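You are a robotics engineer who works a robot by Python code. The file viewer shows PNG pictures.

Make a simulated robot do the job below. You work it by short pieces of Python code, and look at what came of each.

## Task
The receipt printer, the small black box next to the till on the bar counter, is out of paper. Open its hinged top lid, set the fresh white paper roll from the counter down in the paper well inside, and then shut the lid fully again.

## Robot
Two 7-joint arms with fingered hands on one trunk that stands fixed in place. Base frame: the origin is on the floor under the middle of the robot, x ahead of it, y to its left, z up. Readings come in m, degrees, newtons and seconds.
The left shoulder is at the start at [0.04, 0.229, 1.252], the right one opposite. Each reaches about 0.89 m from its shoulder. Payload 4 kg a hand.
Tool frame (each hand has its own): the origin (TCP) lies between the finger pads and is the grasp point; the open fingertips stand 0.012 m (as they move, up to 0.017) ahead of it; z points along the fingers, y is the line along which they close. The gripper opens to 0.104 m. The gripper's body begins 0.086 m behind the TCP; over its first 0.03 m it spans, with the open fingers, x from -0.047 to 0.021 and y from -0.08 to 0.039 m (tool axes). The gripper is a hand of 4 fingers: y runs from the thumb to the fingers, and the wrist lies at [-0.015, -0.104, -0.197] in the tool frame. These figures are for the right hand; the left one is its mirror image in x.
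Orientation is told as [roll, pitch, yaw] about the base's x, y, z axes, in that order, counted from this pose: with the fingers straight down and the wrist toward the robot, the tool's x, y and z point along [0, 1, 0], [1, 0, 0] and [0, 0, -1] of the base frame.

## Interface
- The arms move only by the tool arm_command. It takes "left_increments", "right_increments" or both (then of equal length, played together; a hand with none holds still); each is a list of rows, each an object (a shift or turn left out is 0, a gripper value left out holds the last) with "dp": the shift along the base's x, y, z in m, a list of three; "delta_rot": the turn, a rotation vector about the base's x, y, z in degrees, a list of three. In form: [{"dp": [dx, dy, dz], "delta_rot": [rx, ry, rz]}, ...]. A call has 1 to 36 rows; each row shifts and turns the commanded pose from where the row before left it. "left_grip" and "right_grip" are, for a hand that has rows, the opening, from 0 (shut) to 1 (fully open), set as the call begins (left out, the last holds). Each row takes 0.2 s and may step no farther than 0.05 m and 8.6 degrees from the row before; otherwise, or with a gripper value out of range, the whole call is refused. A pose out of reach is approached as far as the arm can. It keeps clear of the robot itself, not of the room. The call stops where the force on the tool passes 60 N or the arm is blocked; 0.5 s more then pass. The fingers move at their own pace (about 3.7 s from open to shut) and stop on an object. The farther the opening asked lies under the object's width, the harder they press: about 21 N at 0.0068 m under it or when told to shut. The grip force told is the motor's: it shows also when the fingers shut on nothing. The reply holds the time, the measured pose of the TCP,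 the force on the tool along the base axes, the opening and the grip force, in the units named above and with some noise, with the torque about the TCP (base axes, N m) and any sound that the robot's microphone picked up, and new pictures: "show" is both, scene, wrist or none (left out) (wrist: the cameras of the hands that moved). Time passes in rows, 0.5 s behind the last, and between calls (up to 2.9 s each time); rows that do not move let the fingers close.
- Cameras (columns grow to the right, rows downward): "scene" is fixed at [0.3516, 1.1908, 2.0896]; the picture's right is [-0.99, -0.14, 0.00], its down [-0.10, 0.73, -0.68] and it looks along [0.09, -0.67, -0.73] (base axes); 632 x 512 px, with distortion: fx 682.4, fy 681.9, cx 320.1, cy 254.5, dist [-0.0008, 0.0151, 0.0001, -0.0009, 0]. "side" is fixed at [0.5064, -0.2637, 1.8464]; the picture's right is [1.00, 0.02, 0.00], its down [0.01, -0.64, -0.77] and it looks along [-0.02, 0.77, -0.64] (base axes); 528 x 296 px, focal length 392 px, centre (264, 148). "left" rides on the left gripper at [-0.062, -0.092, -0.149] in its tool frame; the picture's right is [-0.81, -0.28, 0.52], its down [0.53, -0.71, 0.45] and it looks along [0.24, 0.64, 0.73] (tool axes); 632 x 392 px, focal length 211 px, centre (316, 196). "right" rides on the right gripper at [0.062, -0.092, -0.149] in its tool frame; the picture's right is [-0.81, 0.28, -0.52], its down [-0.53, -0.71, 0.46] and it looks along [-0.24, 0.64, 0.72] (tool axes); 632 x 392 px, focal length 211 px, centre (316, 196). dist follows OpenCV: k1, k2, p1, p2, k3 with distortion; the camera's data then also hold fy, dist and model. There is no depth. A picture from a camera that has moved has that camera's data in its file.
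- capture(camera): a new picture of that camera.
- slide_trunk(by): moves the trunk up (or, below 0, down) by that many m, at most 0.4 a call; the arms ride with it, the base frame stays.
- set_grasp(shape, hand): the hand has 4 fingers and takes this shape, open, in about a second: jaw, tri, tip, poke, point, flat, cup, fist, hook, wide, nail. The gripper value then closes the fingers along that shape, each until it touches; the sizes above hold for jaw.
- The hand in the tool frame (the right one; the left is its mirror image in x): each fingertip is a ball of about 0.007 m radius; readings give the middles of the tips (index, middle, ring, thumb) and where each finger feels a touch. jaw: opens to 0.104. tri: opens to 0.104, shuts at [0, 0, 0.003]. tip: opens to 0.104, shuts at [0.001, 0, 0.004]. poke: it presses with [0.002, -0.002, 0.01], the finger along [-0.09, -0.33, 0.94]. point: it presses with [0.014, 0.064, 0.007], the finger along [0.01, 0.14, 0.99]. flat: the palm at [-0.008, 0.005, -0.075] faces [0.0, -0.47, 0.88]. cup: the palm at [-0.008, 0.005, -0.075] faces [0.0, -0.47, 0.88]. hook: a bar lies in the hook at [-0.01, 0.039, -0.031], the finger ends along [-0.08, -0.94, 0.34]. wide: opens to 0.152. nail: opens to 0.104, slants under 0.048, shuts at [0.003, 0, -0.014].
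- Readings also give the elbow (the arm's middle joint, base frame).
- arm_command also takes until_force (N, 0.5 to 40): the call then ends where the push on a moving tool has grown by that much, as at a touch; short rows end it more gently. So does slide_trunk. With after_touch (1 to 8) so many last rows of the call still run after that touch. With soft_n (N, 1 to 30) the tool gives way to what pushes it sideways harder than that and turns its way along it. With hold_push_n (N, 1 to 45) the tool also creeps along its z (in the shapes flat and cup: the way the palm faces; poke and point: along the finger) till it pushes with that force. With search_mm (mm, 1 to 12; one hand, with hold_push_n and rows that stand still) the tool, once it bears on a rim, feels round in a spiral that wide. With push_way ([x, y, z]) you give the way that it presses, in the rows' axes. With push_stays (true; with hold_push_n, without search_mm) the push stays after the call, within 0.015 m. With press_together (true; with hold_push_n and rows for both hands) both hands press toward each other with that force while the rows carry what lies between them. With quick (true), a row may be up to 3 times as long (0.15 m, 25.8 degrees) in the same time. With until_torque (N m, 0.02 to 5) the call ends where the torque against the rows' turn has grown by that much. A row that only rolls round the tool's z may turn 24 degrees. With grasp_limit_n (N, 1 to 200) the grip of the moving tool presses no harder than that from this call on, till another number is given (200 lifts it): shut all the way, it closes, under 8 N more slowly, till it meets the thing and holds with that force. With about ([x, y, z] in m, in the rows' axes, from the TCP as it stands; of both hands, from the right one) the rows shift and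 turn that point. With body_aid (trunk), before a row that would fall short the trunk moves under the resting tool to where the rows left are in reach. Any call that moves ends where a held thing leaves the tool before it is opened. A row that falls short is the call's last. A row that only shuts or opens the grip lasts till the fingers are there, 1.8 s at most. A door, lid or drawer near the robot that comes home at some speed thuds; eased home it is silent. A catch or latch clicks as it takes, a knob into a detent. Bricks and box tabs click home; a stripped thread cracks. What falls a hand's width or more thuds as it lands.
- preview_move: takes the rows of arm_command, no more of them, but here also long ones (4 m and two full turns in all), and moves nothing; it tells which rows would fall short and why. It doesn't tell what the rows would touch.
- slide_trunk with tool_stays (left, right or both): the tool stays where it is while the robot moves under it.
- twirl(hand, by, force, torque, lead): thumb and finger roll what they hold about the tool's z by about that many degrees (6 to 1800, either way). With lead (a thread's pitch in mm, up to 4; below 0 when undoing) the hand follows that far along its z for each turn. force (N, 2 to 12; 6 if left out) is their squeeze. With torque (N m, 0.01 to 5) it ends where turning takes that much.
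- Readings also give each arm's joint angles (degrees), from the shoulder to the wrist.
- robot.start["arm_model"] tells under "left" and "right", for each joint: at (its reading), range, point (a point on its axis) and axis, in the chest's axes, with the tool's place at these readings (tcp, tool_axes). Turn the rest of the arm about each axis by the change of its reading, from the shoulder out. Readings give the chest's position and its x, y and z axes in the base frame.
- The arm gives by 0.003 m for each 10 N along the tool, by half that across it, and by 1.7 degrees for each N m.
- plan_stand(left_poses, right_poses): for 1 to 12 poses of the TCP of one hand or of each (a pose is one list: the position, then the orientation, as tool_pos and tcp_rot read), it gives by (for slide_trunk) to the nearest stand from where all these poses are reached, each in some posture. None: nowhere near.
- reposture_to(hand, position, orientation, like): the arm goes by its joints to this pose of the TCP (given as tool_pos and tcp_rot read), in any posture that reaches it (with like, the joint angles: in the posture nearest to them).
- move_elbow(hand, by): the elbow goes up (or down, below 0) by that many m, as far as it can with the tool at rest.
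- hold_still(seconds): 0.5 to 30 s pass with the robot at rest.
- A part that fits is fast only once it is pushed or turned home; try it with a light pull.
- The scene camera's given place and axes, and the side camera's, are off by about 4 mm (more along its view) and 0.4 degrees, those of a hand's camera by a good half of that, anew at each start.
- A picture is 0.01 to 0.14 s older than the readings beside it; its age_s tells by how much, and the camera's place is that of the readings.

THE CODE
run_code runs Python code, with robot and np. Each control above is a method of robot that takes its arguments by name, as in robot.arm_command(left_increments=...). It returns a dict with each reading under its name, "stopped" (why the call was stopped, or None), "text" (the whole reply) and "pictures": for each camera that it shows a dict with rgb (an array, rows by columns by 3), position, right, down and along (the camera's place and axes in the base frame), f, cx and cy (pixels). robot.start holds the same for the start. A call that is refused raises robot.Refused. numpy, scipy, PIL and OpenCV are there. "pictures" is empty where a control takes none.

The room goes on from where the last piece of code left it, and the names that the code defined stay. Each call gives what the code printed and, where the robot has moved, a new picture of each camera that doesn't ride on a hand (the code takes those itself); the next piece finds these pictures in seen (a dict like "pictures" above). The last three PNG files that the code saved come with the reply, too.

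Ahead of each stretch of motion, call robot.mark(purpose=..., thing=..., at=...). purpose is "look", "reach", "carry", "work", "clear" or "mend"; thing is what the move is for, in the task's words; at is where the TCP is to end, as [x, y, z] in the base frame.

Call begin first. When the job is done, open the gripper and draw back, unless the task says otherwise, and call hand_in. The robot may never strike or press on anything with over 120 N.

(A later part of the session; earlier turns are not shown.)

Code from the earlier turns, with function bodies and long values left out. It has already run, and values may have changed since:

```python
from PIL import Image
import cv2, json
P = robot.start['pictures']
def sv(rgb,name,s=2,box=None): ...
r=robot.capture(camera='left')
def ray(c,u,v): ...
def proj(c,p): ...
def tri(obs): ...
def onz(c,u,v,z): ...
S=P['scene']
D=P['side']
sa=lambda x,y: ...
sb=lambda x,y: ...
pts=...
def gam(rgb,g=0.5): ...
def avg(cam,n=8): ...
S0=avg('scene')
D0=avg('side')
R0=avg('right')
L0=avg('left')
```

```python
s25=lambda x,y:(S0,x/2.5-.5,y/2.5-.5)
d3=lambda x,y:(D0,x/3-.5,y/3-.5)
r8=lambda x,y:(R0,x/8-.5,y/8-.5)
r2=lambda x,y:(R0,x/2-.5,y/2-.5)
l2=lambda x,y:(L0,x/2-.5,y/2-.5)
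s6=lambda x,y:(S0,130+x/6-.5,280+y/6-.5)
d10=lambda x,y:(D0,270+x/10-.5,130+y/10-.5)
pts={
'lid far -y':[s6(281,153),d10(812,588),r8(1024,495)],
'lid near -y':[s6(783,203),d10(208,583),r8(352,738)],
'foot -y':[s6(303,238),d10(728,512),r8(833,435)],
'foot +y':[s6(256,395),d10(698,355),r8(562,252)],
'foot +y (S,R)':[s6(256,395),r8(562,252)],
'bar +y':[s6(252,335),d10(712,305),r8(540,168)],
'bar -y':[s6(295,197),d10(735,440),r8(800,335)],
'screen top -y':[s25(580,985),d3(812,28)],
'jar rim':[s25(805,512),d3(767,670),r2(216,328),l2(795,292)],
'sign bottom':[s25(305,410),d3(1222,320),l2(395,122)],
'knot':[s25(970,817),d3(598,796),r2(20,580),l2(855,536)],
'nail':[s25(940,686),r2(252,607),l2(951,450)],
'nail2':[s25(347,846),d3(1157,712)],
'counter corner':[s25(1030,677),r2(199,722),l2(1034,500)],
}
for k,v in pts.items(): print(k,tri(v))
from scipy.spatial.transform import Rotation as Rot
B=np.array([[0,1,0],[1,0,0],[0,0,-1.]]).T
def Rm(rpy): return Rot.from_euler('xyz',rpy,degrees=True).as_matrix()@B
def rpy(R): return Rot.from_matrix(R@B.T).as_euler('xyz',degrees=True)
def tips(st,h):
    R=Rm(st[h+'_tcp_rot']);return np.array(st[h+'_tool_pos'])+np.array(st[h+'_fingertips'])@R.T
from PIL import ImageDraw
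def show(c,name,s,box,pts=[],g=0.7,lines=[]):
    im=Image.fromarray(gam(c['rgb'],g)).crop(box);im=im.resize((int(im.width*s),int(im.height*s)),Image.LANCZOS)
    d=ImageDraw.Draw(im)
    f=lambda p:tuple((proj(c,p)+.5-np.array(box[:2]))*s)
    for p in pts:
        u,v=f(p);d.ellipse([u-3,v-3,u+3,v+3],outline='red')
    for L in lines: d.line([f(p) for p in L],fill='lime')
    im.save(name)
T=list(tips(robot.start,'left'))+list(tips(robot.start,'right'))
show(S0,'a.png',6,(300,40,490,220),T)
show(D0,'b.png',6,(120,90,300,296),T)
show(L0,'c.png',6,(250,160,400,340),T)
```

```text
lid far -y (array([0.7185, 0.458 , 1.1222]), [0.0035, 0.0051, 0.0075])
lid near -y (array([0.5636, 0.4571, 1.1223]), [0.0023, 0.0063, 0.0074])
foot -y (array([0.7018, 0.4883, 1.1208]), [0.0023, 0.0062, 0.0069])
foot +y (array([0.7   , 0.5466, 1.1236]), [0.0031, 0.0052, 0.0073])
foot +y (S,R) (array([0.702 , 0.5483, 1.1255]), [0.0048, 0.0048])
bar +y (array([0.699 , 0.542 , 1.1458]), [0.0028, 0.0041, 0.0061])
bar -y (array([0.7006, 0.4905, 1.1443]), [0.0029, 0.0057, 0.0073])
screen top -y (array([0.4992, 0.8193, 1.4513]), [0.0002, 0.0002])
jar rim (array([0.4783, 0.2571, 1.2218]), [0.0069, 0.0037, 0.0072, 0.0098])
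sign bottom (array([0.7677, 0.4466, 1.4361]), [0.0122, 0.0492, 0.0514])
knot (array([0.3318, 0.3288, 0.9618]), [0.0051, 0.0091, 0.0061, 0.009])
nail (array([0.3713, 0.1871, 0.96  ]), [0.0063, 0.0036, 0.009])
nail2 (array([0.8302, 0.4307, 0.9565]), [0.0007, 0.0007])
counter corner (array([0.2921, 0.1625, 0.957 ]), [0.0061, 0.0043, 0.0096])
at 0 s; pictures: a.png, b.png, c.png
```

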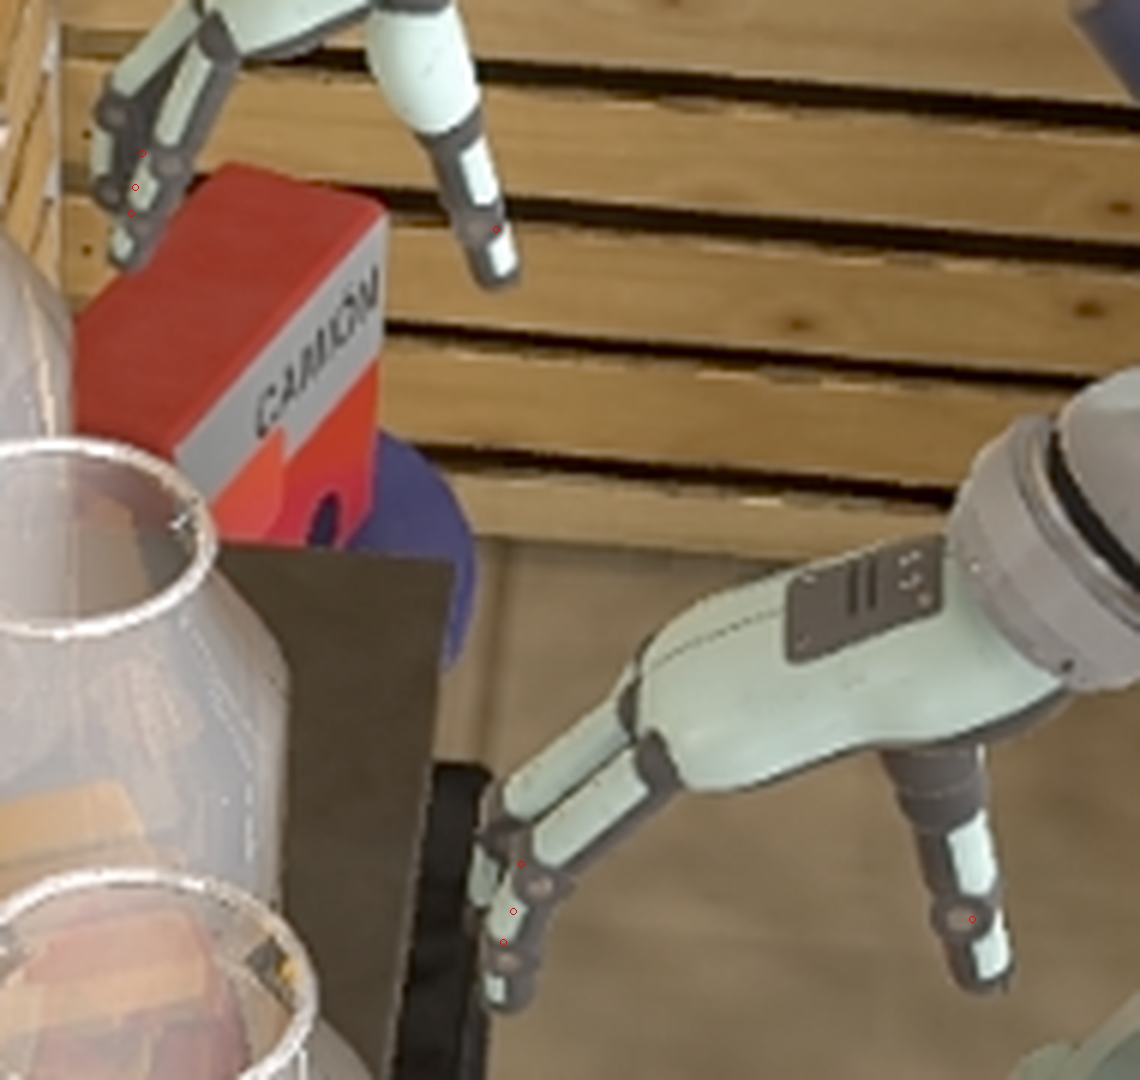

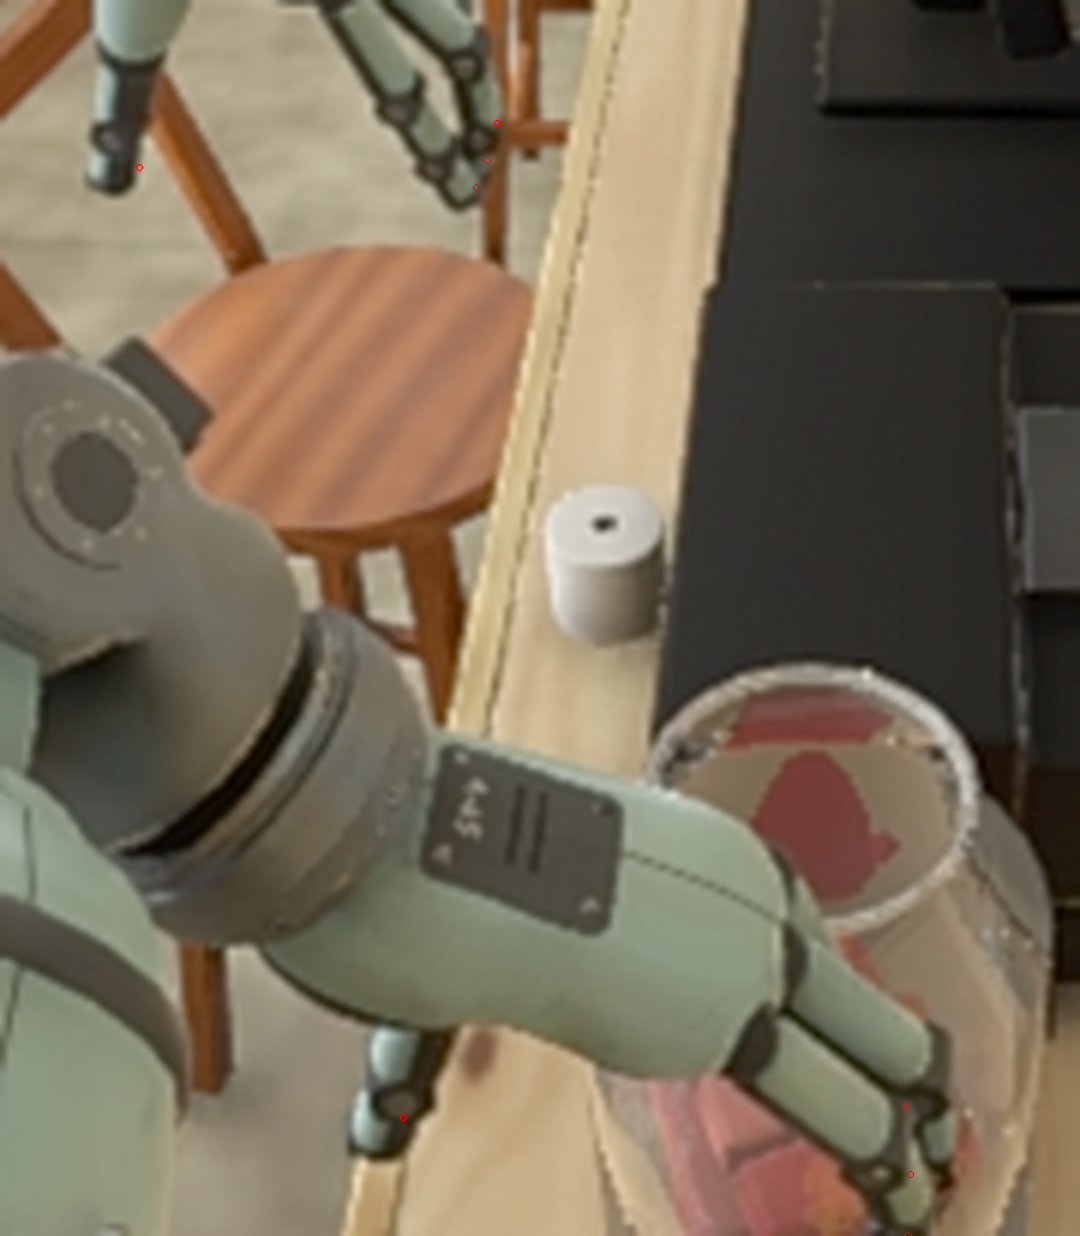

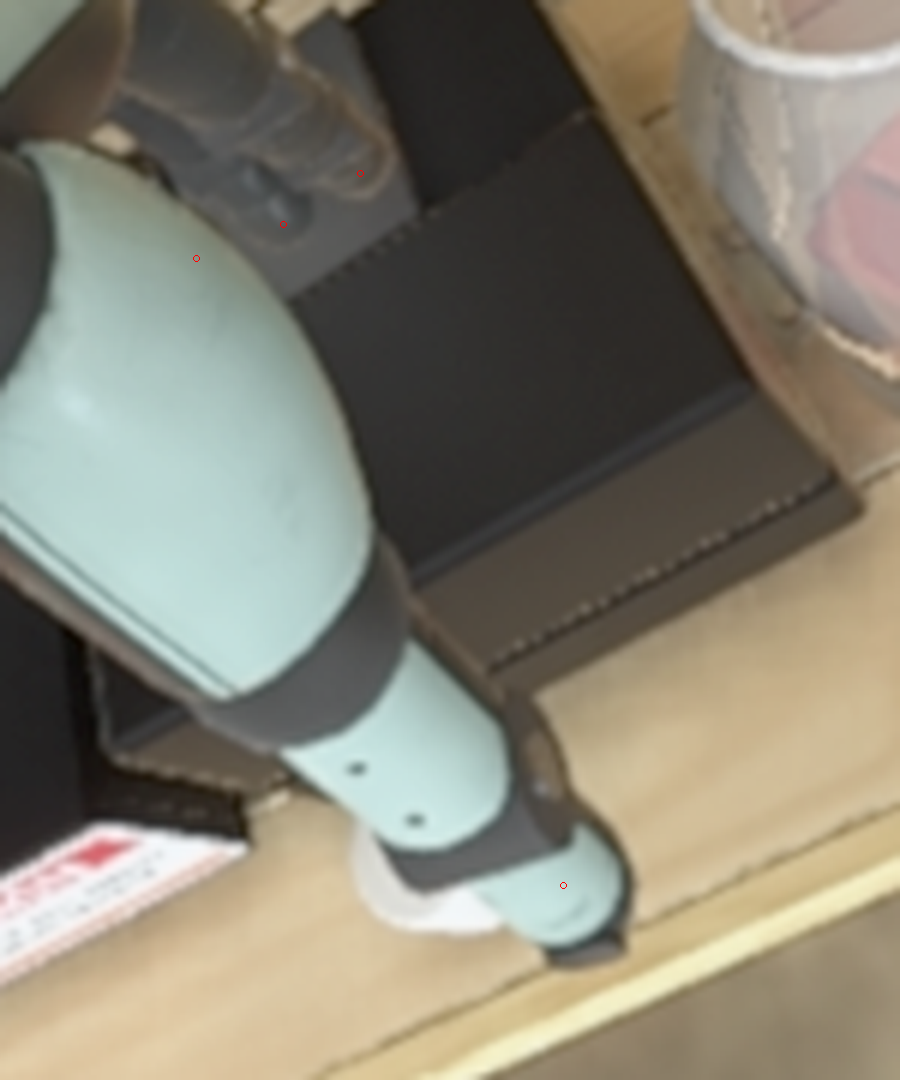

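```python
from scipy.optimize import least_squares
show(R0,'a.png',6,(260,130,400,330),T)
def corr(c,x):
    # x: rotation (deg) and shift (m), both in camera axes
    M=np.array([c['right'],c['down'],c['along']]).T
    U,_,V=np.linalg.svd(M);M=U@V
    M2=M@Rot.from_rotvec(np.radians(x[:3])).as_matrix()
    d=dict(c);d['position']=np.array(c['position'])+M@x[3:]
    d['right'],d['down'],d['along']=M2.T
    return d
S0['name']='scene';D0['name']='side';R0['name']='right';L0['name']='left'
sf=lambda x,y:(S0,300+x/6-.5,40+y/6-.5)
df=lambda x,y:(D0,120+x/6-.5,90+y/6-.5)
lf=lambda x,y:(L0,250+x/6-.5,160+y/6-.5)
sa=lambda x,y:(S0,120+x/4-.5,240+y/4-.5)
sb=lambda x,y:(D0,180+x/5-.5,100+y/5-.5)
free={k:v for k,v in pts.items() if k not in('sign bottom','foot +y (S,R)','screen top -y')}
free.update({'roll top':[sa(970,748),df(603,524)],
'lid far +y':[s6(165,475),d10(752,285)],
'lid near +y':[s6(703,537),d10(197,285)],
'body far -y':[sa(283,134),sb(878,592),r2(340,190),l2(664,294)],
'hi near +y':[sa(840,750),df(708,287)],
})
known=[(T[3],sf(980,966),1.2),(T[2],sf(505,987),1.5),(T[7],sf(497,267),1.2),(T[4],sf(128,248),1.5),
(T[3],df(112,172),1.0),(T[7],df(381,1128),1.2),(T[0],df(460,187),1.5),
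(T[3],lf(568,892),3),(T[0],lf(355,167),2),(T[1],lf(283,216),2)]
names=['scene','side','right','left']
def BA(free,known):
    keys=list(free)
    x0=np.concatenate([np.zeros(24)]+[tri(free[k])[0] for k in keys])
    def res(x):
        X={n:x[6*i:6*i+6] for i,n in enumerate(names)};r=[];cache={}
        def cc(c):
            if id(c) not in cache: cache[id(c)]=corr(c,X[c['name']])
            return cache[id(c)]
        for n in names:
            s=1 if n in('scene','side') else .6
            r+=list(X[n][:3]/(.4*s))+list(X[n][3:]/(np.array([.004,.004,.006])*s))
        for j,k in enumerate(keys):
            for c,u,v in free[k]: r+=list((proj(cc(c),x[24+3*j:27+3*j])-[u,v])/.6)
        for p,(c,u,v),s in known: r+=list((proj(cc(c),p)-[u,v])/s)
        return np.array(r)
    o=least_squares(res,x0,loss='soft_l1',f_scale=1.5)
    X={n:o.x[6*i:6*i+6] for i,n in enumerate(names)}
    for n in names: print(n,X[n].round(4))
    out={}
    for j,k in enumerate(keys):
        out[k]=o.x[24+3*j:27+3*j]
        print(k,out[k].round(4),[ (proj(corr(c,X[c['name']]),out[k])-[u,v]).round(1).tolist() for c,u,v in free[k]])
    for p,(c,u,v),s in known: print(c['name'],(proj(corr(c,X[c['name']]),p)-[u,v]).round(1))
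    return X,out
X,PT=BA(free,known)
```

```text
scene [ 4.333e-01 -5.530e-02  3.574e-01 -2.000e-04 -4.400e-03  6.200e-03]
side [-0.07    0.4996  0.0593 -0.0005 -0.0016  0.004 ]
right [ 0.011  -0.3343 -0.2441  0.0061  0.0017  0.0076]
left [-0.0589  0.0533  0.0055 -0.0006  0.001   0.0009]
lid far -y [0.7199 0.447  1.1289] [[-0.1, -0.2], [0.2, 0.3], [-0.3, 0.0]]
lid near -y [0.5671 0.4458 1.129 ] [[-0.5, -0.4], [0.6, 0.3], [-0.6, 0.4]]
foot -y [0.7036 0.4773 1.1277] [[0.5, 0.2], [0.5, -0.2], [0.2, -0.1]]
foot +y [0.7019 0.5352 1.1297] [[-0.1, -0.1], [-0.0, 0.1], [-0.1, 0.0]]
bar +y [0.7005 0.5307 1.1519] [[0.0, 0.2], [-0.7, 0.0], [0.4, -0.3]]
bar -y [0.7025 0.4794 1.1505] [[0.1, -0.0], [0.4, 0.1], [-0.1, -0.0]]
jar rim [0.4792 0.2526 1.2266] [[0.9, 0.0], [-2.0, -0.8], [2.3, -0.1], [-1.3, 0.6]]
knot [0.336  0.3233 0.9695] [[0.0, 0.1], [1.0, -0.2], [-0.1, 0.3], [0.3, -0.2]]
nail [0.3727 0.1821 0.9684] [[-0.4, 0.0], [-0.1, 0.0], [0.2, 0.0]]
nail2 [0.8324 0.4193 0.9712] [[-0.0, -0.0], [-0.1, 0.0]]
counter corner [0.2943 0.1579 0.9655] [[-0.2, -0.2], [-0.0, -0.2], [0.1, 0.4]]
roll top [0.3656 0.5891 1.0271] [[0.2, -0.0], [0.3, -0.0]]
lid far +y [0.7199 0.5649 1.1292] [[-0.2, -0.1], [-0.4, 0.1]]
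lid near +y [0.5659 0.5642 1.1272] [[-0.2, -0.0], [-0.4, 0.1]]
body far -y [0.7186 0.3598 1.1177] [[0.3, 0.3], [0.2, 0.1], [-0.2, 0.1], [-0.2, -1.1]]
hi near +y [0.4152 0.6533 1.128 ] [[-0.3, -0.0], [-0.6, 0.0]]
scene [-0.1 -1.1]
scene [ 0.6 -0.2]
scene [-0.2  0.2]
scene [0.3 1.2]
side [ 0.4 -0.5]
side [0.1 0.2]
side [-0.8  0.4]
left [ 0.2 -2.2]
left [ 1.2 -0.1]
left [0.5 0.3]
at 0 s; pictures: a.png
```

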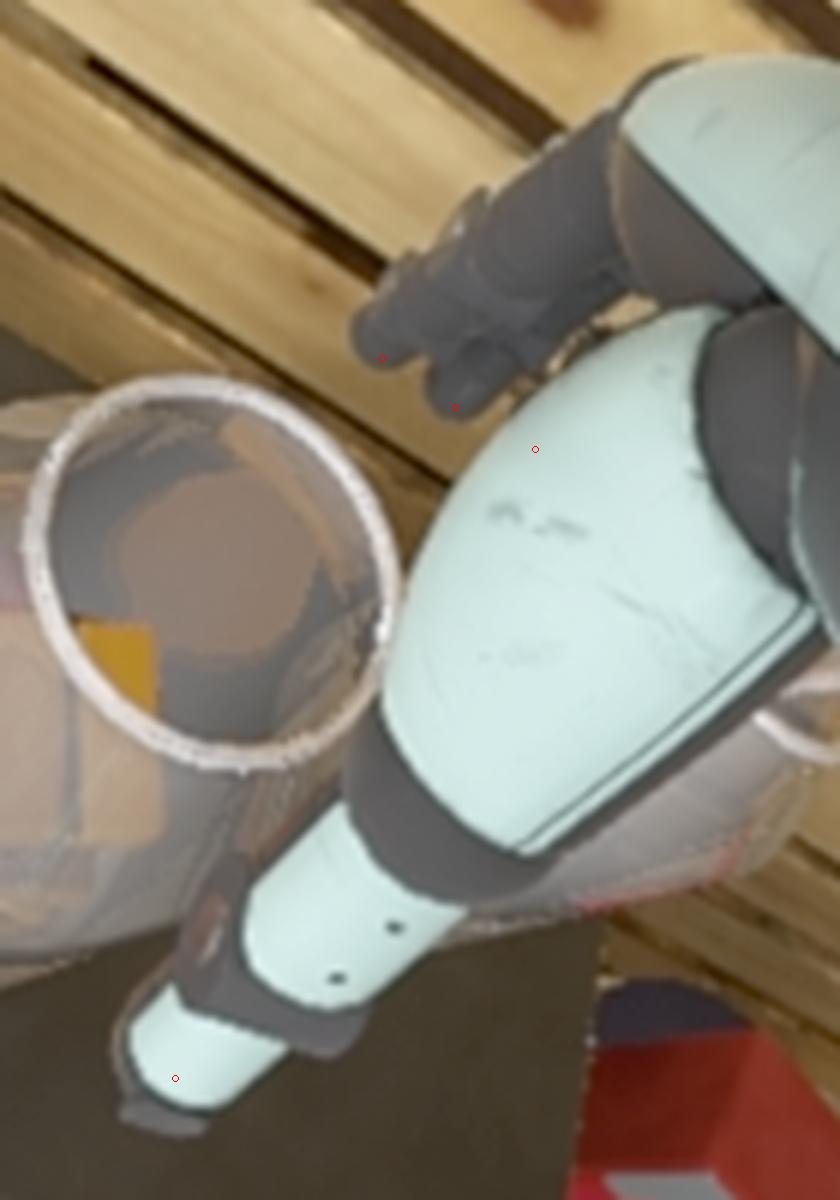

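```python
rf=lambda x,y:(R0,260+x/6-.5,130+y/6-.5)
known+=[(T[4],rf(385,335),2),(T[5],rf(458,387),2),(T[7],rf(175,1062),3)]
import io,contextlib
with contextlib.redirect_stdout(io.StringIO()): X,PT=BA(free,known)
print({k:v.round(4).tolist() for k,v in X.items()}); print({k:v.round(4).tolist() for k,v in PT.items()})
Sc=corr(S0,X['scene']);Dc=corr(D0,X['side']);Lc=corr(L0,X['left'])
def tric(obs): return tri([(corr(c,X[c['name']]),u,v) for c,u,v in obs])
print('sign a',tric([s25(367,122),d3(1170,42)]))
for z in (1.48,1.50,1.52,1.54):
    print(z,[onz(Sc,*s25(*p)[1:],z)[:2].round(3).tolist() for p in [(280,360),(345,330),(390,275),(410,215)]],
      [onz(Dc,*d3(*p)[1:],z)[:2].round(3).tolist() for p in [(1130,160),(1150,205),(1190,240),(1240,262)]],
      [onz(Lc,*l2(*p)[1:],z)[:2].round(3).tolist() for p in [(345,90),(440,0)]])
AM=robot.start['arm_model']['left']
def fk(q,st=None):
    st=st or robot.start
    pts=np.array(AM['point'],float);ax=np.array(AM['axis'],float);tcp=np.array(AM['tcp']);TA=np.array(AM['tool_axes'])
    for i in range(7):
        R=Rot.from_rotvec(ax[i]/np.linalg.norm(ax[i])*np.radians(q[i]-AM['at'][i])).as_matrix();o=pts[i].copy()
        pts[i+1:]=(pts[i+1:]-o)@R.T+o;ax[i+1:]=ax[i+1:]@R.T;tcp=R@(tcp-o)+o;TA=TA@R.T
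    C=np.array(st['chest axes']);c=np.array(st['chest position'])
    return pts@C+c,tcp@C+c,(TA@C).T
print(fk(AM['at']))
from scipy.spatial.transform import Slerp
def rows_from(poses):
    rows=[]
    for (p0,R0_),(p1,R1_) in zip(poses[:-1],poses[1:]):
        rows.append({'dp':(np.array(p1)-p0).tolist(),'delta_rot':Rot.from_matrix(R1_@R0_.T).as_rotvec(degrees=True).tolist()})
    return rows
p0=np.array(robot.start['left_tool_pos']);Rs=Rm(robot.start['left_tcp_rot'])
H=np.array([0.566,0.498,1.123]);G=np.array([0.7015,0.498,1.148])
def Ry(a): return Rot.from_euler('y',-a,degrees=True).as_matrix()
poses=[(p0,Rs),(G+[-.01,0,.05],Rm([0,-10,0])),(G,Rm([0,-10,0]))]+[(H+Ry(t)@(G-H),Rm([0,-10-t*.65,0])) for t in (20,40,60,80,100,110)]
print(robot.preview_move(left_increments=rows_from(poses))['text'])
```

```text
{'scene': [0.4411, 0.0117, 0.199, -0.0005, -0.0038, 0.0082], 'side': [0.0087, 0.3883, 0.1312, 0.0001, -0.0004, 0.0066], 'right': [0.0226, -0.1493, -0.0845, 0.0016, 0.0035, 0.0063], 'left': [-0.1372, 0.0363, 0.083, -0.0005, 0.0012, 0.0016]}
{'lid far -y': [0.7178, 0.4477, 1.1286], 'lid near -y': [0.5652, 0.4463, 1.129], 'foot -y': [0.7015, 0.4779, 1.1273], 'foot +y': [0.6999, 0.5355, 1.1293], 'bar +y': [0.6985, 0.5311, 1.1515], 'bar -y': [0.7005, 0.48, 1.1501], 'jar rim': [0.4776, 0.2531, 1.2264], 'knot': [0.3349, 0.3242, 0.9712], 'nail': [0.371, 0.1841, 0.9711], 'nail2': [0.8297, 0.4201, 0.9711], 'counter corner': [0.2932, 0.1602, 0.9687], 'roll top': [0.3639, 0.5891, 1.0281], 'lid far +y': [0.7177, 0.5654, 1.1289], 'lid near +y': [0.564, 0.5645, 1.1273], 'body far -y': [0.7165, 0.3607, 1.1174], 'hi near +y': [0.4136, 0.6532, 1.1286]}
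sign a (array([0.7027, 0.3816, 1.6031]), [0.0001, 0.0001])
1.48 [[0.76, 0.439], [0.732, 0.407], [0.722, 0.349], [0.729, 0.284]] [[0.726, 0.492], [0.726, 0.428], [0.741, 0.383], [0.764, 0.357]] [[1.812, 0.811], [1.401, 0.418]]
1.5 [[0.746, 0.464], [0.719, 0.432], [0.71, 0.377], [0.717, 0.314]] [[0.714, 0.451], [0.714, 0.39], [0.728, 0.348], [0.75, 0.323]] [[1.234, 0.636], [0.971, 0.385]]
1.52 [[0.733, 0.488], [0.707, 0.458], [0.698, 0.404], [0.705, 0.343]] [[0.702, 0.409], [0.702, 0.352], [0.715, 0.312], [0.736, 0.289]] [[0.655, 0.46], [0.541, 0.351]]
1.54 [[0.72, 0.513], [0.694, 0.484], [0.686, 0.432], [0.692, 0.373]] [[0.69, 0.368], [0.69, 0.314], [0.702, 0.277], [0.722, 0.256]] [[0.077, 0.285], [0.111, 0.318]]
(array([[ 0.03885434,  0.15659298,  1.25038871],
       [ 0.03887564,  0.22759298,  1.25038871],
       [ 0.00720748,  0.31830264,  1.2885132 ],
       [-0.04714273,  0.52691941,  1.40064553],
       [ 0.02432813,  0.50149826,  1.47380047],
       [ 0.17580263,  0.39915326,  1.58609404],
       [ 0.20942601,  0.399243  ,  1.54254349]]), array([0.28270042, 0.38442041, 1.39015714]), array([[ 0.00132384,  0.99994287,  0.01250195],
       [ 0.9999997 , -0.00129991,  0.00179226],
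       [ 0.00178652,  0.01250141, -0.99994317]]))
every row is in reach
left fingertips at the last pose, as now bent (base frame): [[0.505, 0.493, 1.298], [0.506, 0.51, 1.299], [0.502, 0.527, 1.301], [0.486, 0.499, 1.183]]
at 0 s; pictures: scene, side
```

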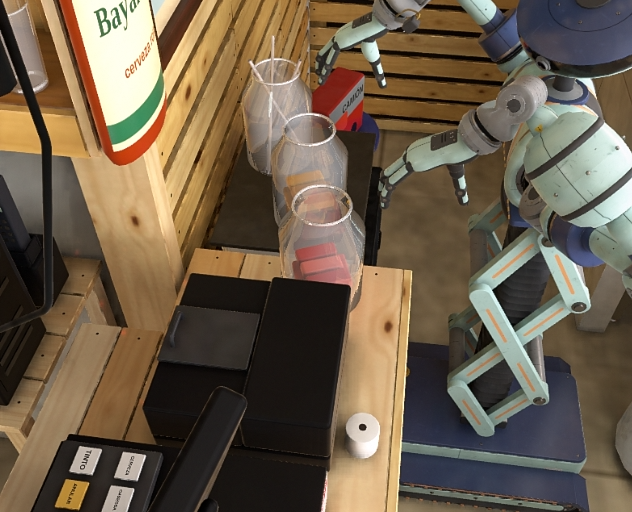

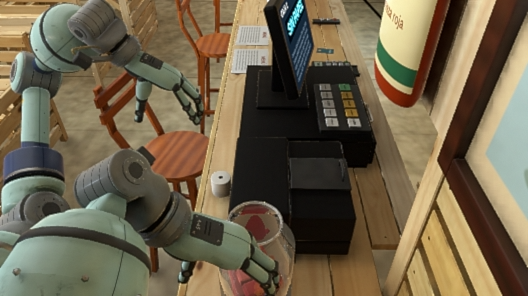

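```python
from scipy.interpolate import CubicSpline, PchipInterpolator
from scipy.spatial.transform import RotationSpline
def path(ways,step=0.04,rstep=7.0,ease=(True,True),nmin=3):
    Pw=np.array([w[0] for w in ways],float);Rw=Rot.from_matrix([w[1] for w in ways])
    d=[max(np.linalg.norm(Pw[i+1]-Pw[i])/step,np.degrees((Rw[i+1]*Rw[i].inv()).magnitude())/rstep,1e-3) for i in range(len(Pw)-1)]
    s=np.concatenate([[0],np.cumsum(d)])
    cs=PchipInterpolator(s,Pw)
    rv=(Rw*Rw[0].inv()).as_rotvec(); cr=PchipInterpolator(s,rv)
    ss=np.linspace(0,s[-1],600);pp=cs(ss);rr=Rot.from_rotvec(cr(ss))
    dl=np.maximum(np.linalg.norm(np.diff(pp,axis=0),axis=1)/step,np.degrees((rr[1:]*rr[:-1].inv()).magnitude())/rstep)+1e-9
    L=np.concatenate([[0],np.cumsum(dl)])
    n=nmin
    while True:
        w=np.ones(n)
        if ease[0]: w=np.minimum(w,(np.arange(n)+1)/3)
        if ease[1]: w=np.minimum(w,(np.arange(n)[::-1]+1)/3)
        if w.sum()>=L[-1]: break
        n+=1
    t=np.interp(np.concatenate([[0],np.cumsum(w)])/w.sum()*L[-1],L,ss)
    return [(cs(a),(Rot.from_rotvec(cr(a))*Rw[0]).as_matrix()) for a in t]
def brief(r):
    print('stopped:',r['stopped'])
    print('\n'.join(l for l in r['text'].split('\n') if not l.startswith('right_')))
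def go(poses,**k):
    global cur,last
    r=robot.arm_command(left_increments=rows_from(poses),**k); last=r
    cur=poses[-1] if not r['stopped'] else (np.array(r['left_tool_pos']),Rm(r['left_tcp_rot']))
    brief(r); return r
def cam(n,k=4):
    c=avg(n,k);c['name']=n;return c,corr(c,X[n])
cur=(p0,Rs)
G=np.array([0.7003,0.498,1.149]);Rg=Rm([0,-10,0])
pre=G-0.045*Rg[:,2]
robot.mark(purpose='reach',thing='printer lid handle',at=G.tolist())
r=go(path([cur,(np.array([0.60,0.48,1.28]),Rm([0,-8,0])),(pre,Rg)]),left_grip=0.4)
S1,S1c=cam('scene');D1,D1c=cam('side');L1,L1c=cam('left');st1=r
hl=[[PT['foot -y'],PT['bar -y'],PT['bar +y'],PT['foot +y']],[PT[k] for k in('lid far -y','lid far +y','lid near +y','lid near -y','lid far -y')]]
show(L1c,'a.png',4,(200,100,480,392),tips(r,'left'),0.6,hl)
show(S1c,'b.png',7,(130,250,270,390),tips(r,'left'),0.6,hl)
show(D1c,'c.png',9,(280,100,390,200),tips(r,'left'),0.6,hl)
```

```text
stopped: None
time_s: 4.0
left_tool_pos: [0.6892, 0.4977, 1.1935]
left_tcp_rot: [-0.3, -9.8, 0.1]
left_force: [0.3, 0.4, -0.4]
left_wrist_torque: [-0.01, 0.03, 0.01]
left_finger_gap: 0.0408
left_finger_force: 0.0
left_shape: jaw
left_fingertips: [[-0.0059, 0.0278, 0.0044], [0.0104, 0.0274, 0.0035], [0.0263, 0.0279, 0.0005], [-0.0004, -0.0287, 0.0029]]
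left_joint angles: [-45.3, 128.3, 33.2, 67.2, 120.7, -36.8, 0.9]
left_elbow: [0.2186, 0.4872, 1.3928]
left joints allow a turn about the tool's z of: [40.0, -90.0]
trunk travel left (down, up): [-0.456, 0.051]
chest position: [0.0155, -0.0013, 1.25]
chest axes: [[0.9999, -0.0002, -0.0133], [0.0002, 1.0, 0.0], [0.0133, 0.0, 0.9999]]
at 4 s; pictures: scene, side, a.png, b.png, c.png
```

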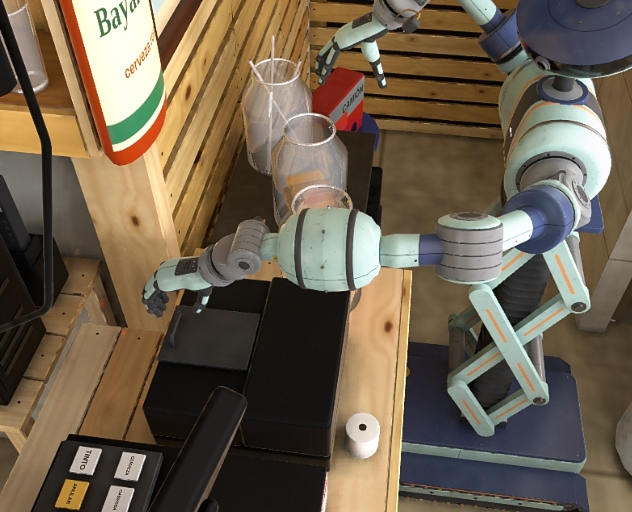

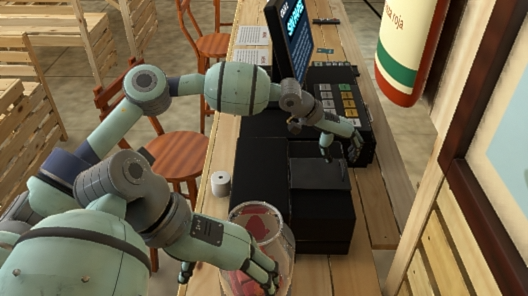

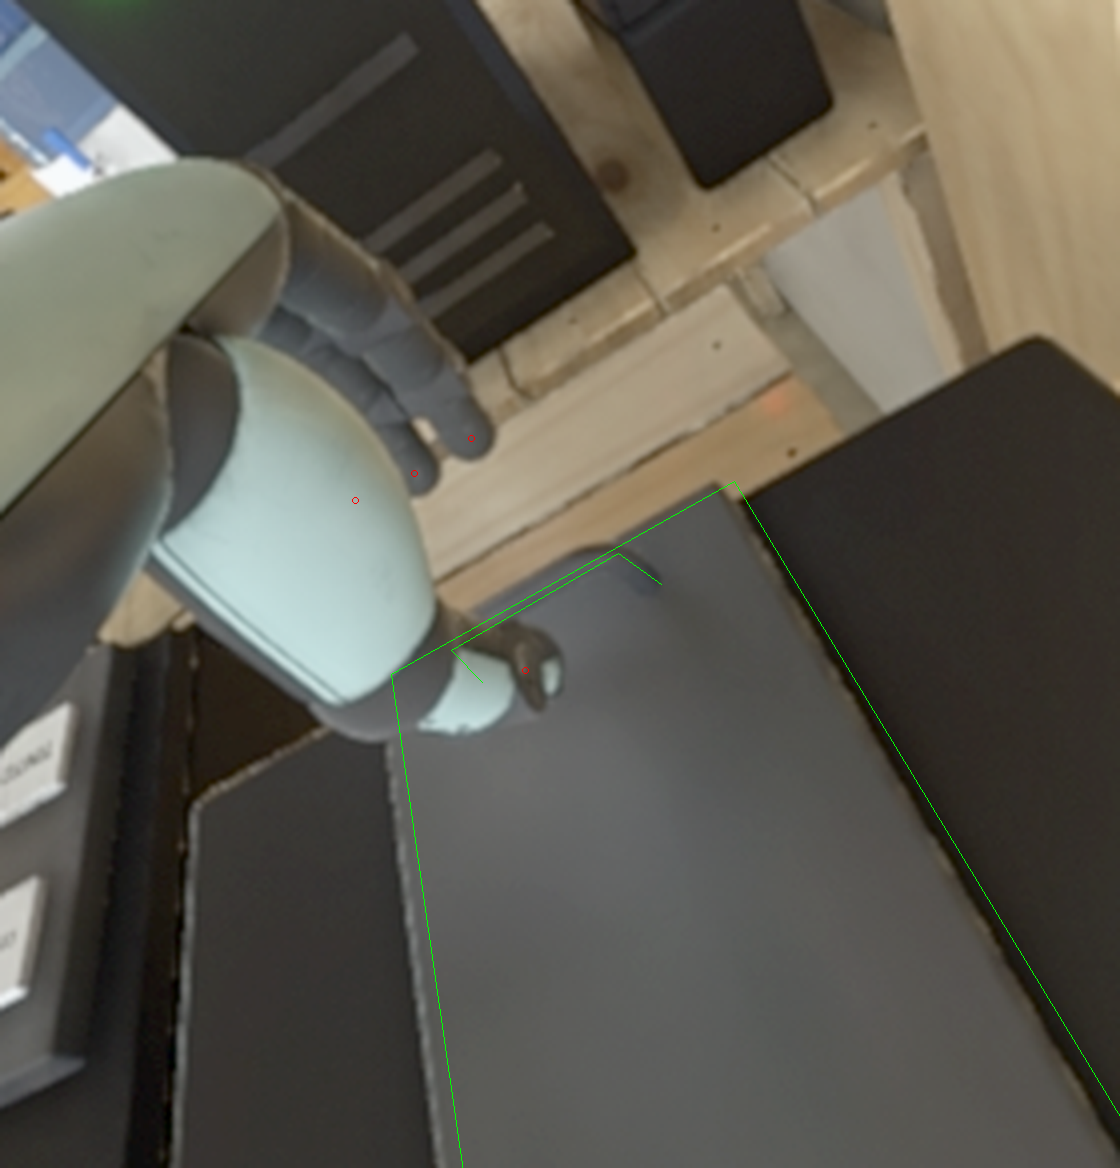

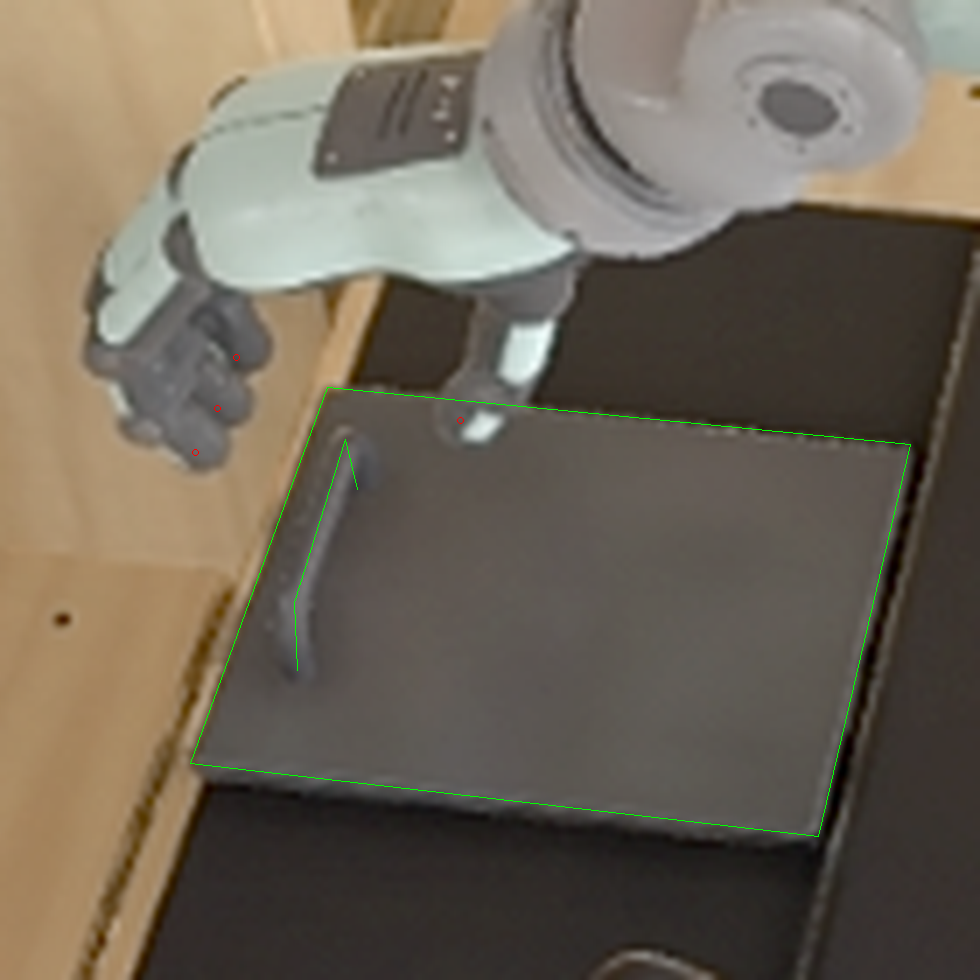

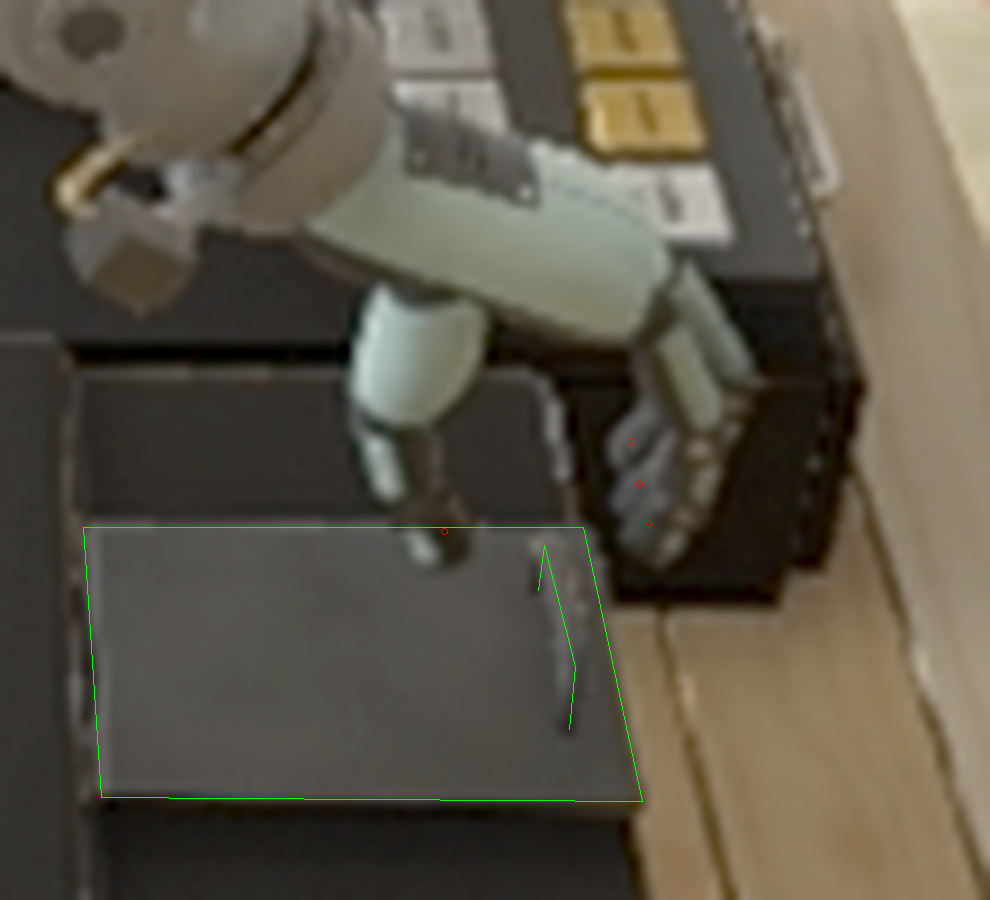

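```python
l1=lambda x,y:(L1,200+x/4-.5,100+y/4-.5)
s1=lambda x,y:(S1,130+x/7-.5,250+y/7-.5)
d1=lambda x,y:(D1,280+x/9-.5,100+y/9-.5)
T1=tips(st1,'left')
free['lid far -y'].append(l1(718,482));free['foot -y'].append(l1(650,588));free['bar -y'].append(l1(600,555))
free['body far -y'].append(l1(1043,334));free['nail2'].append(l1(792,452))
free['nail3']=[s25(243,834),l1(717,345)]
free['body far +y']=[s6(76,765),d10(703,118),l1(192,805)]
known+=[(T1[0],l1(469,433),1.5),(T1[1],l1(417,472),1.5),(T1[3],l1(532,667),2),
(T1[0],s1(248,345),1.2),(T1[1],s1(228,399),1.2),(T1[2],s1(204,446),1.2),(T1[3],s1(466,418),1.2),
(T1[3],d1(440,544),1.2),(T1[0],d1(645,538),1.2),(T1[1],d1(637,490),1.2),(T1[2],d1(630,442),1.2)]
X,PT=BA(free,known)
```

```text
scene [ 3.609e-01 -4.680e-02  9.910e-02 -1.000e-04 -4.200e-03  1.500e-03]
side [ 1.868e-01  3.700e-01 -9.970e-02  3.000e-04  5.000e-04  5.400e-03]
right [ 0.2574 -0.1913 -0.0807  0.0018  0.0038  0.0048]
left [-1.256e-01 -8.790e-02  1.570e-01  1.000e-04  1.700e-03  1.700e-03]
lid far -y [0.7192 0.4516 1.1293] [[-0.3, -0.1], [0.3, 0.2], [-0.4, -0.2], [0.3, 0.1]]
lid near -y [0.5656 0.4494 1.1293] [[-0.3, -0.3], [0.5, 0.2], [-0.4, 0.3]]
foot -y [0.702  0.4814 1.1277] [[0.9, 0.2], [0.3, -0.0], [0.1, 0.1], [-0.2, -0.2]]
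foot +y [0.7007 0.5395 1.1301] [[-0.1, -0.1], [0.0, 0.1], [-0.1, 0.1]]
bar +y [0.6993 0.535  1.1523] [[0.1, 0.2], [-0.6, 0.0], [0.4, -0.3]]
bar -y [0.7016 0.4841 1.1508] [[0.0, 0.2], [0.5, -0.0], [-0.3, -0.2], [0.4, -0.1]]
jar rim [0.478  0.2544 1.2264] [[1.5, 0.1], [-2.3, -0.6], [4.8, -0.2], [-1.6, 0.7]]
knot [0.3348 0.326  0.9707] [[-0.1, -0.0], [0.7, -0.4], [0.0, 0.4], [0.1, 0.1]]
nail [0.3712 0.1854 0.97  ] [[-0.2, -0.1], [-0.1, 0.0], [0.1, 0.1]]
nail2 [0.8312 0.4252 0.9719] [[-0.3, 0.2], [-0.2, -0.3], [0.4, -0.1]]
counter corner [0.2932 0.1613 0.9676] [[-0.2, -0.2], [0.0, -0.1], [0.1, 0.4]]
roll top [0.3635 0.5922 1.028 ] [[0.1, -0.0], [0.2, -0.0]]
lid far +y [0.7185 0.5695 1.1297] [[-0.2, -0.1], [-0.3, 0.1]]
lid near +y [0.5644 0.568  1.1278] [[-0.2, -0.0], [-0.3, 0.0]]
body far -y [0.7179 0.3635 1.1179] [[0.4, 0.1], [0.3, 0.2], [0.0, 0.0], [-1.0, -0.9], [0.0, 0.2]]
hi near +y [0.4132 0.6566 1.129 ] [[-0.3, -0.0], [-0.5, 0.0]]
nail3 [0.9167 0.4265 0.9743] [[0.1, 0.1], [-0.0, -0.1]]
body far +y [0.7174 0.6574 1.1202] [[-0.1, 0.0], [-0.4, -0.2], [0.1, -0.1]]
scene [-0.7 -1.1]
scene [ 0.4 -0.6]
scene [0.2 0.1]
scene [0.9 0.8]
side [ 0.9 -0.2]
side [-0.2  0.7]
side [-0.3  0.8]
left [ 0.  -2.9]
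left [ 1.  -1.1]
left [ 0.2 -0.5]
right [-1.3  1.1]
right [-0.9  0.8]
right [-2.9  2.1]
left [0.4 1. ]
left [-0.7 -0. ]
left [-1.8  0.2]
scene [-0.4  0.5]
scene [-0.1  0. ]
scene [ 0.2 -0.4]
scene [ 0.3 -0.9]
side [ 0.5 -0.3]
side [ 0.5 -0.3]
side [0.2 0.6]
side [0.2 1.1]
at 4 s; pictures: none, as the robot has not moved
```

```python
def meas(r=None):
    r=r or last
    return (np.array(r['left_tool_pos']),Rm(r['left_tcp_rot']))
G=np.array([0.7005,0.503,1.1515])
r=go(path([meas(),(G,Rg)],step=0.018))
ok=(r['stopped'] is None) and np.linalg.norm(r['left_force'])<5 and np.linalg.norm(meas()[0]-G)<0.004
if ok:
    r=go([cur]*7,left_grip=0.0,grasp_limit_n=15)
def views(extra=[],lines=None,sb=(130,230,290,390),db=(250,90,390,210)):
    global S2,S2c,D2,D2c,L2,L2c
    S2,S2c=cam('scene');D2,D2c=cam('side');L2,L2c=cam('left')
    t=list(tips(last,'left'))+list(extra)
    show(L2c,'a.png',4,(200,100,480,392),t,0.6,lines or [])
    show(S2c,'b.png',6,sb,t,0.6,lines or [])
    show(D2c,'c.png',7,db,t,0.6,lines or [])
views()
```

```text
stopped: None
time_s: 5.4
left_tool_pos: [0.6989, 0.5028, 1.1511]
left_tcp_rot: [0.1, -9.9, 0.0]
left_force: [1.0, -0.5, -0.5]
left_wrist_torque: [-0.01, -0.01, 0.01]
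left_finger_gap: 0.0408
left_finger_force: 0.0
left_shape: jaw
left_fingertips: [[-0.0059, 0.0278, 0.0044], [0.0104, 0.0274, 0.0035], [0.0263, 0.0279, 0.0005], [-0.0004, -0.0287, 0.0029]]
left_joint angles: [-51.3, 128.2, 34.5, 65.4, 121.2, -32.4, -0.9]
left_elbow: [0.2341, 0.4887, 1.3704]
left joints allow a turn about the tool's z of: [30.0, -80.0]
trunk travel left (down, up): [-0.456, 0.051]
chest position: [0.0158, -0.0013, 1.25]
chest axes: [[0.9999, -0.0001, -0.0136], [0.0001, 1.0, 0.0], [0.0136, 0.0, 0.9999]]
stopped: None
time_s: 8.4
left_tool_pos: [0.6988, 0.5026, 1.1507]
left_tcp_rot: [0.2, -9.9, -0.1]
left_force: [-0.3, -0.1, 0.7]
left_mean force: [0.18, -0.17, 0.06]
left_wrist_torque: [0.03, 0.0, -0.1]
left_finger_gap: 0.0002
left_finger_force: 15.2
left_shape: jaw
left_fingertips: [[-0.0055, 0.0047, 0.0028], [0.0123, 0.0058, 0.0032], [0.0263, 0.0082, -0.0006], [0.0001, -0.0081, 0.0024]]
left_touch: [[-0.005, 0.0034, -0.0009], [0.0116, 0.0019, -0.0002], [0.0273, 0.0026, -0.0013], [-0.0001, -0.0043, -0.0025]]
left_joint angles: [-51.4, 128.1, 34.6, 65.5, 121.2, -32.4, -1.1]
left_elbow: [0.2304, 0.4861, 1.3701]
left joints allow a turn about the tool's z of: [30.0, -80.0]
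trunk travel left (down, up): [-0.456, 0.051]
chest position: [0.0166, 0.0007, 1.2495]
chest axes: [[0.9999, 0.0, -0.0138], [0.0, 1.0, 0.0], [0.0138, 0.0, 0.9999]]
at 8 s; pictures: scene, side, a.png, b.png, c.png
```

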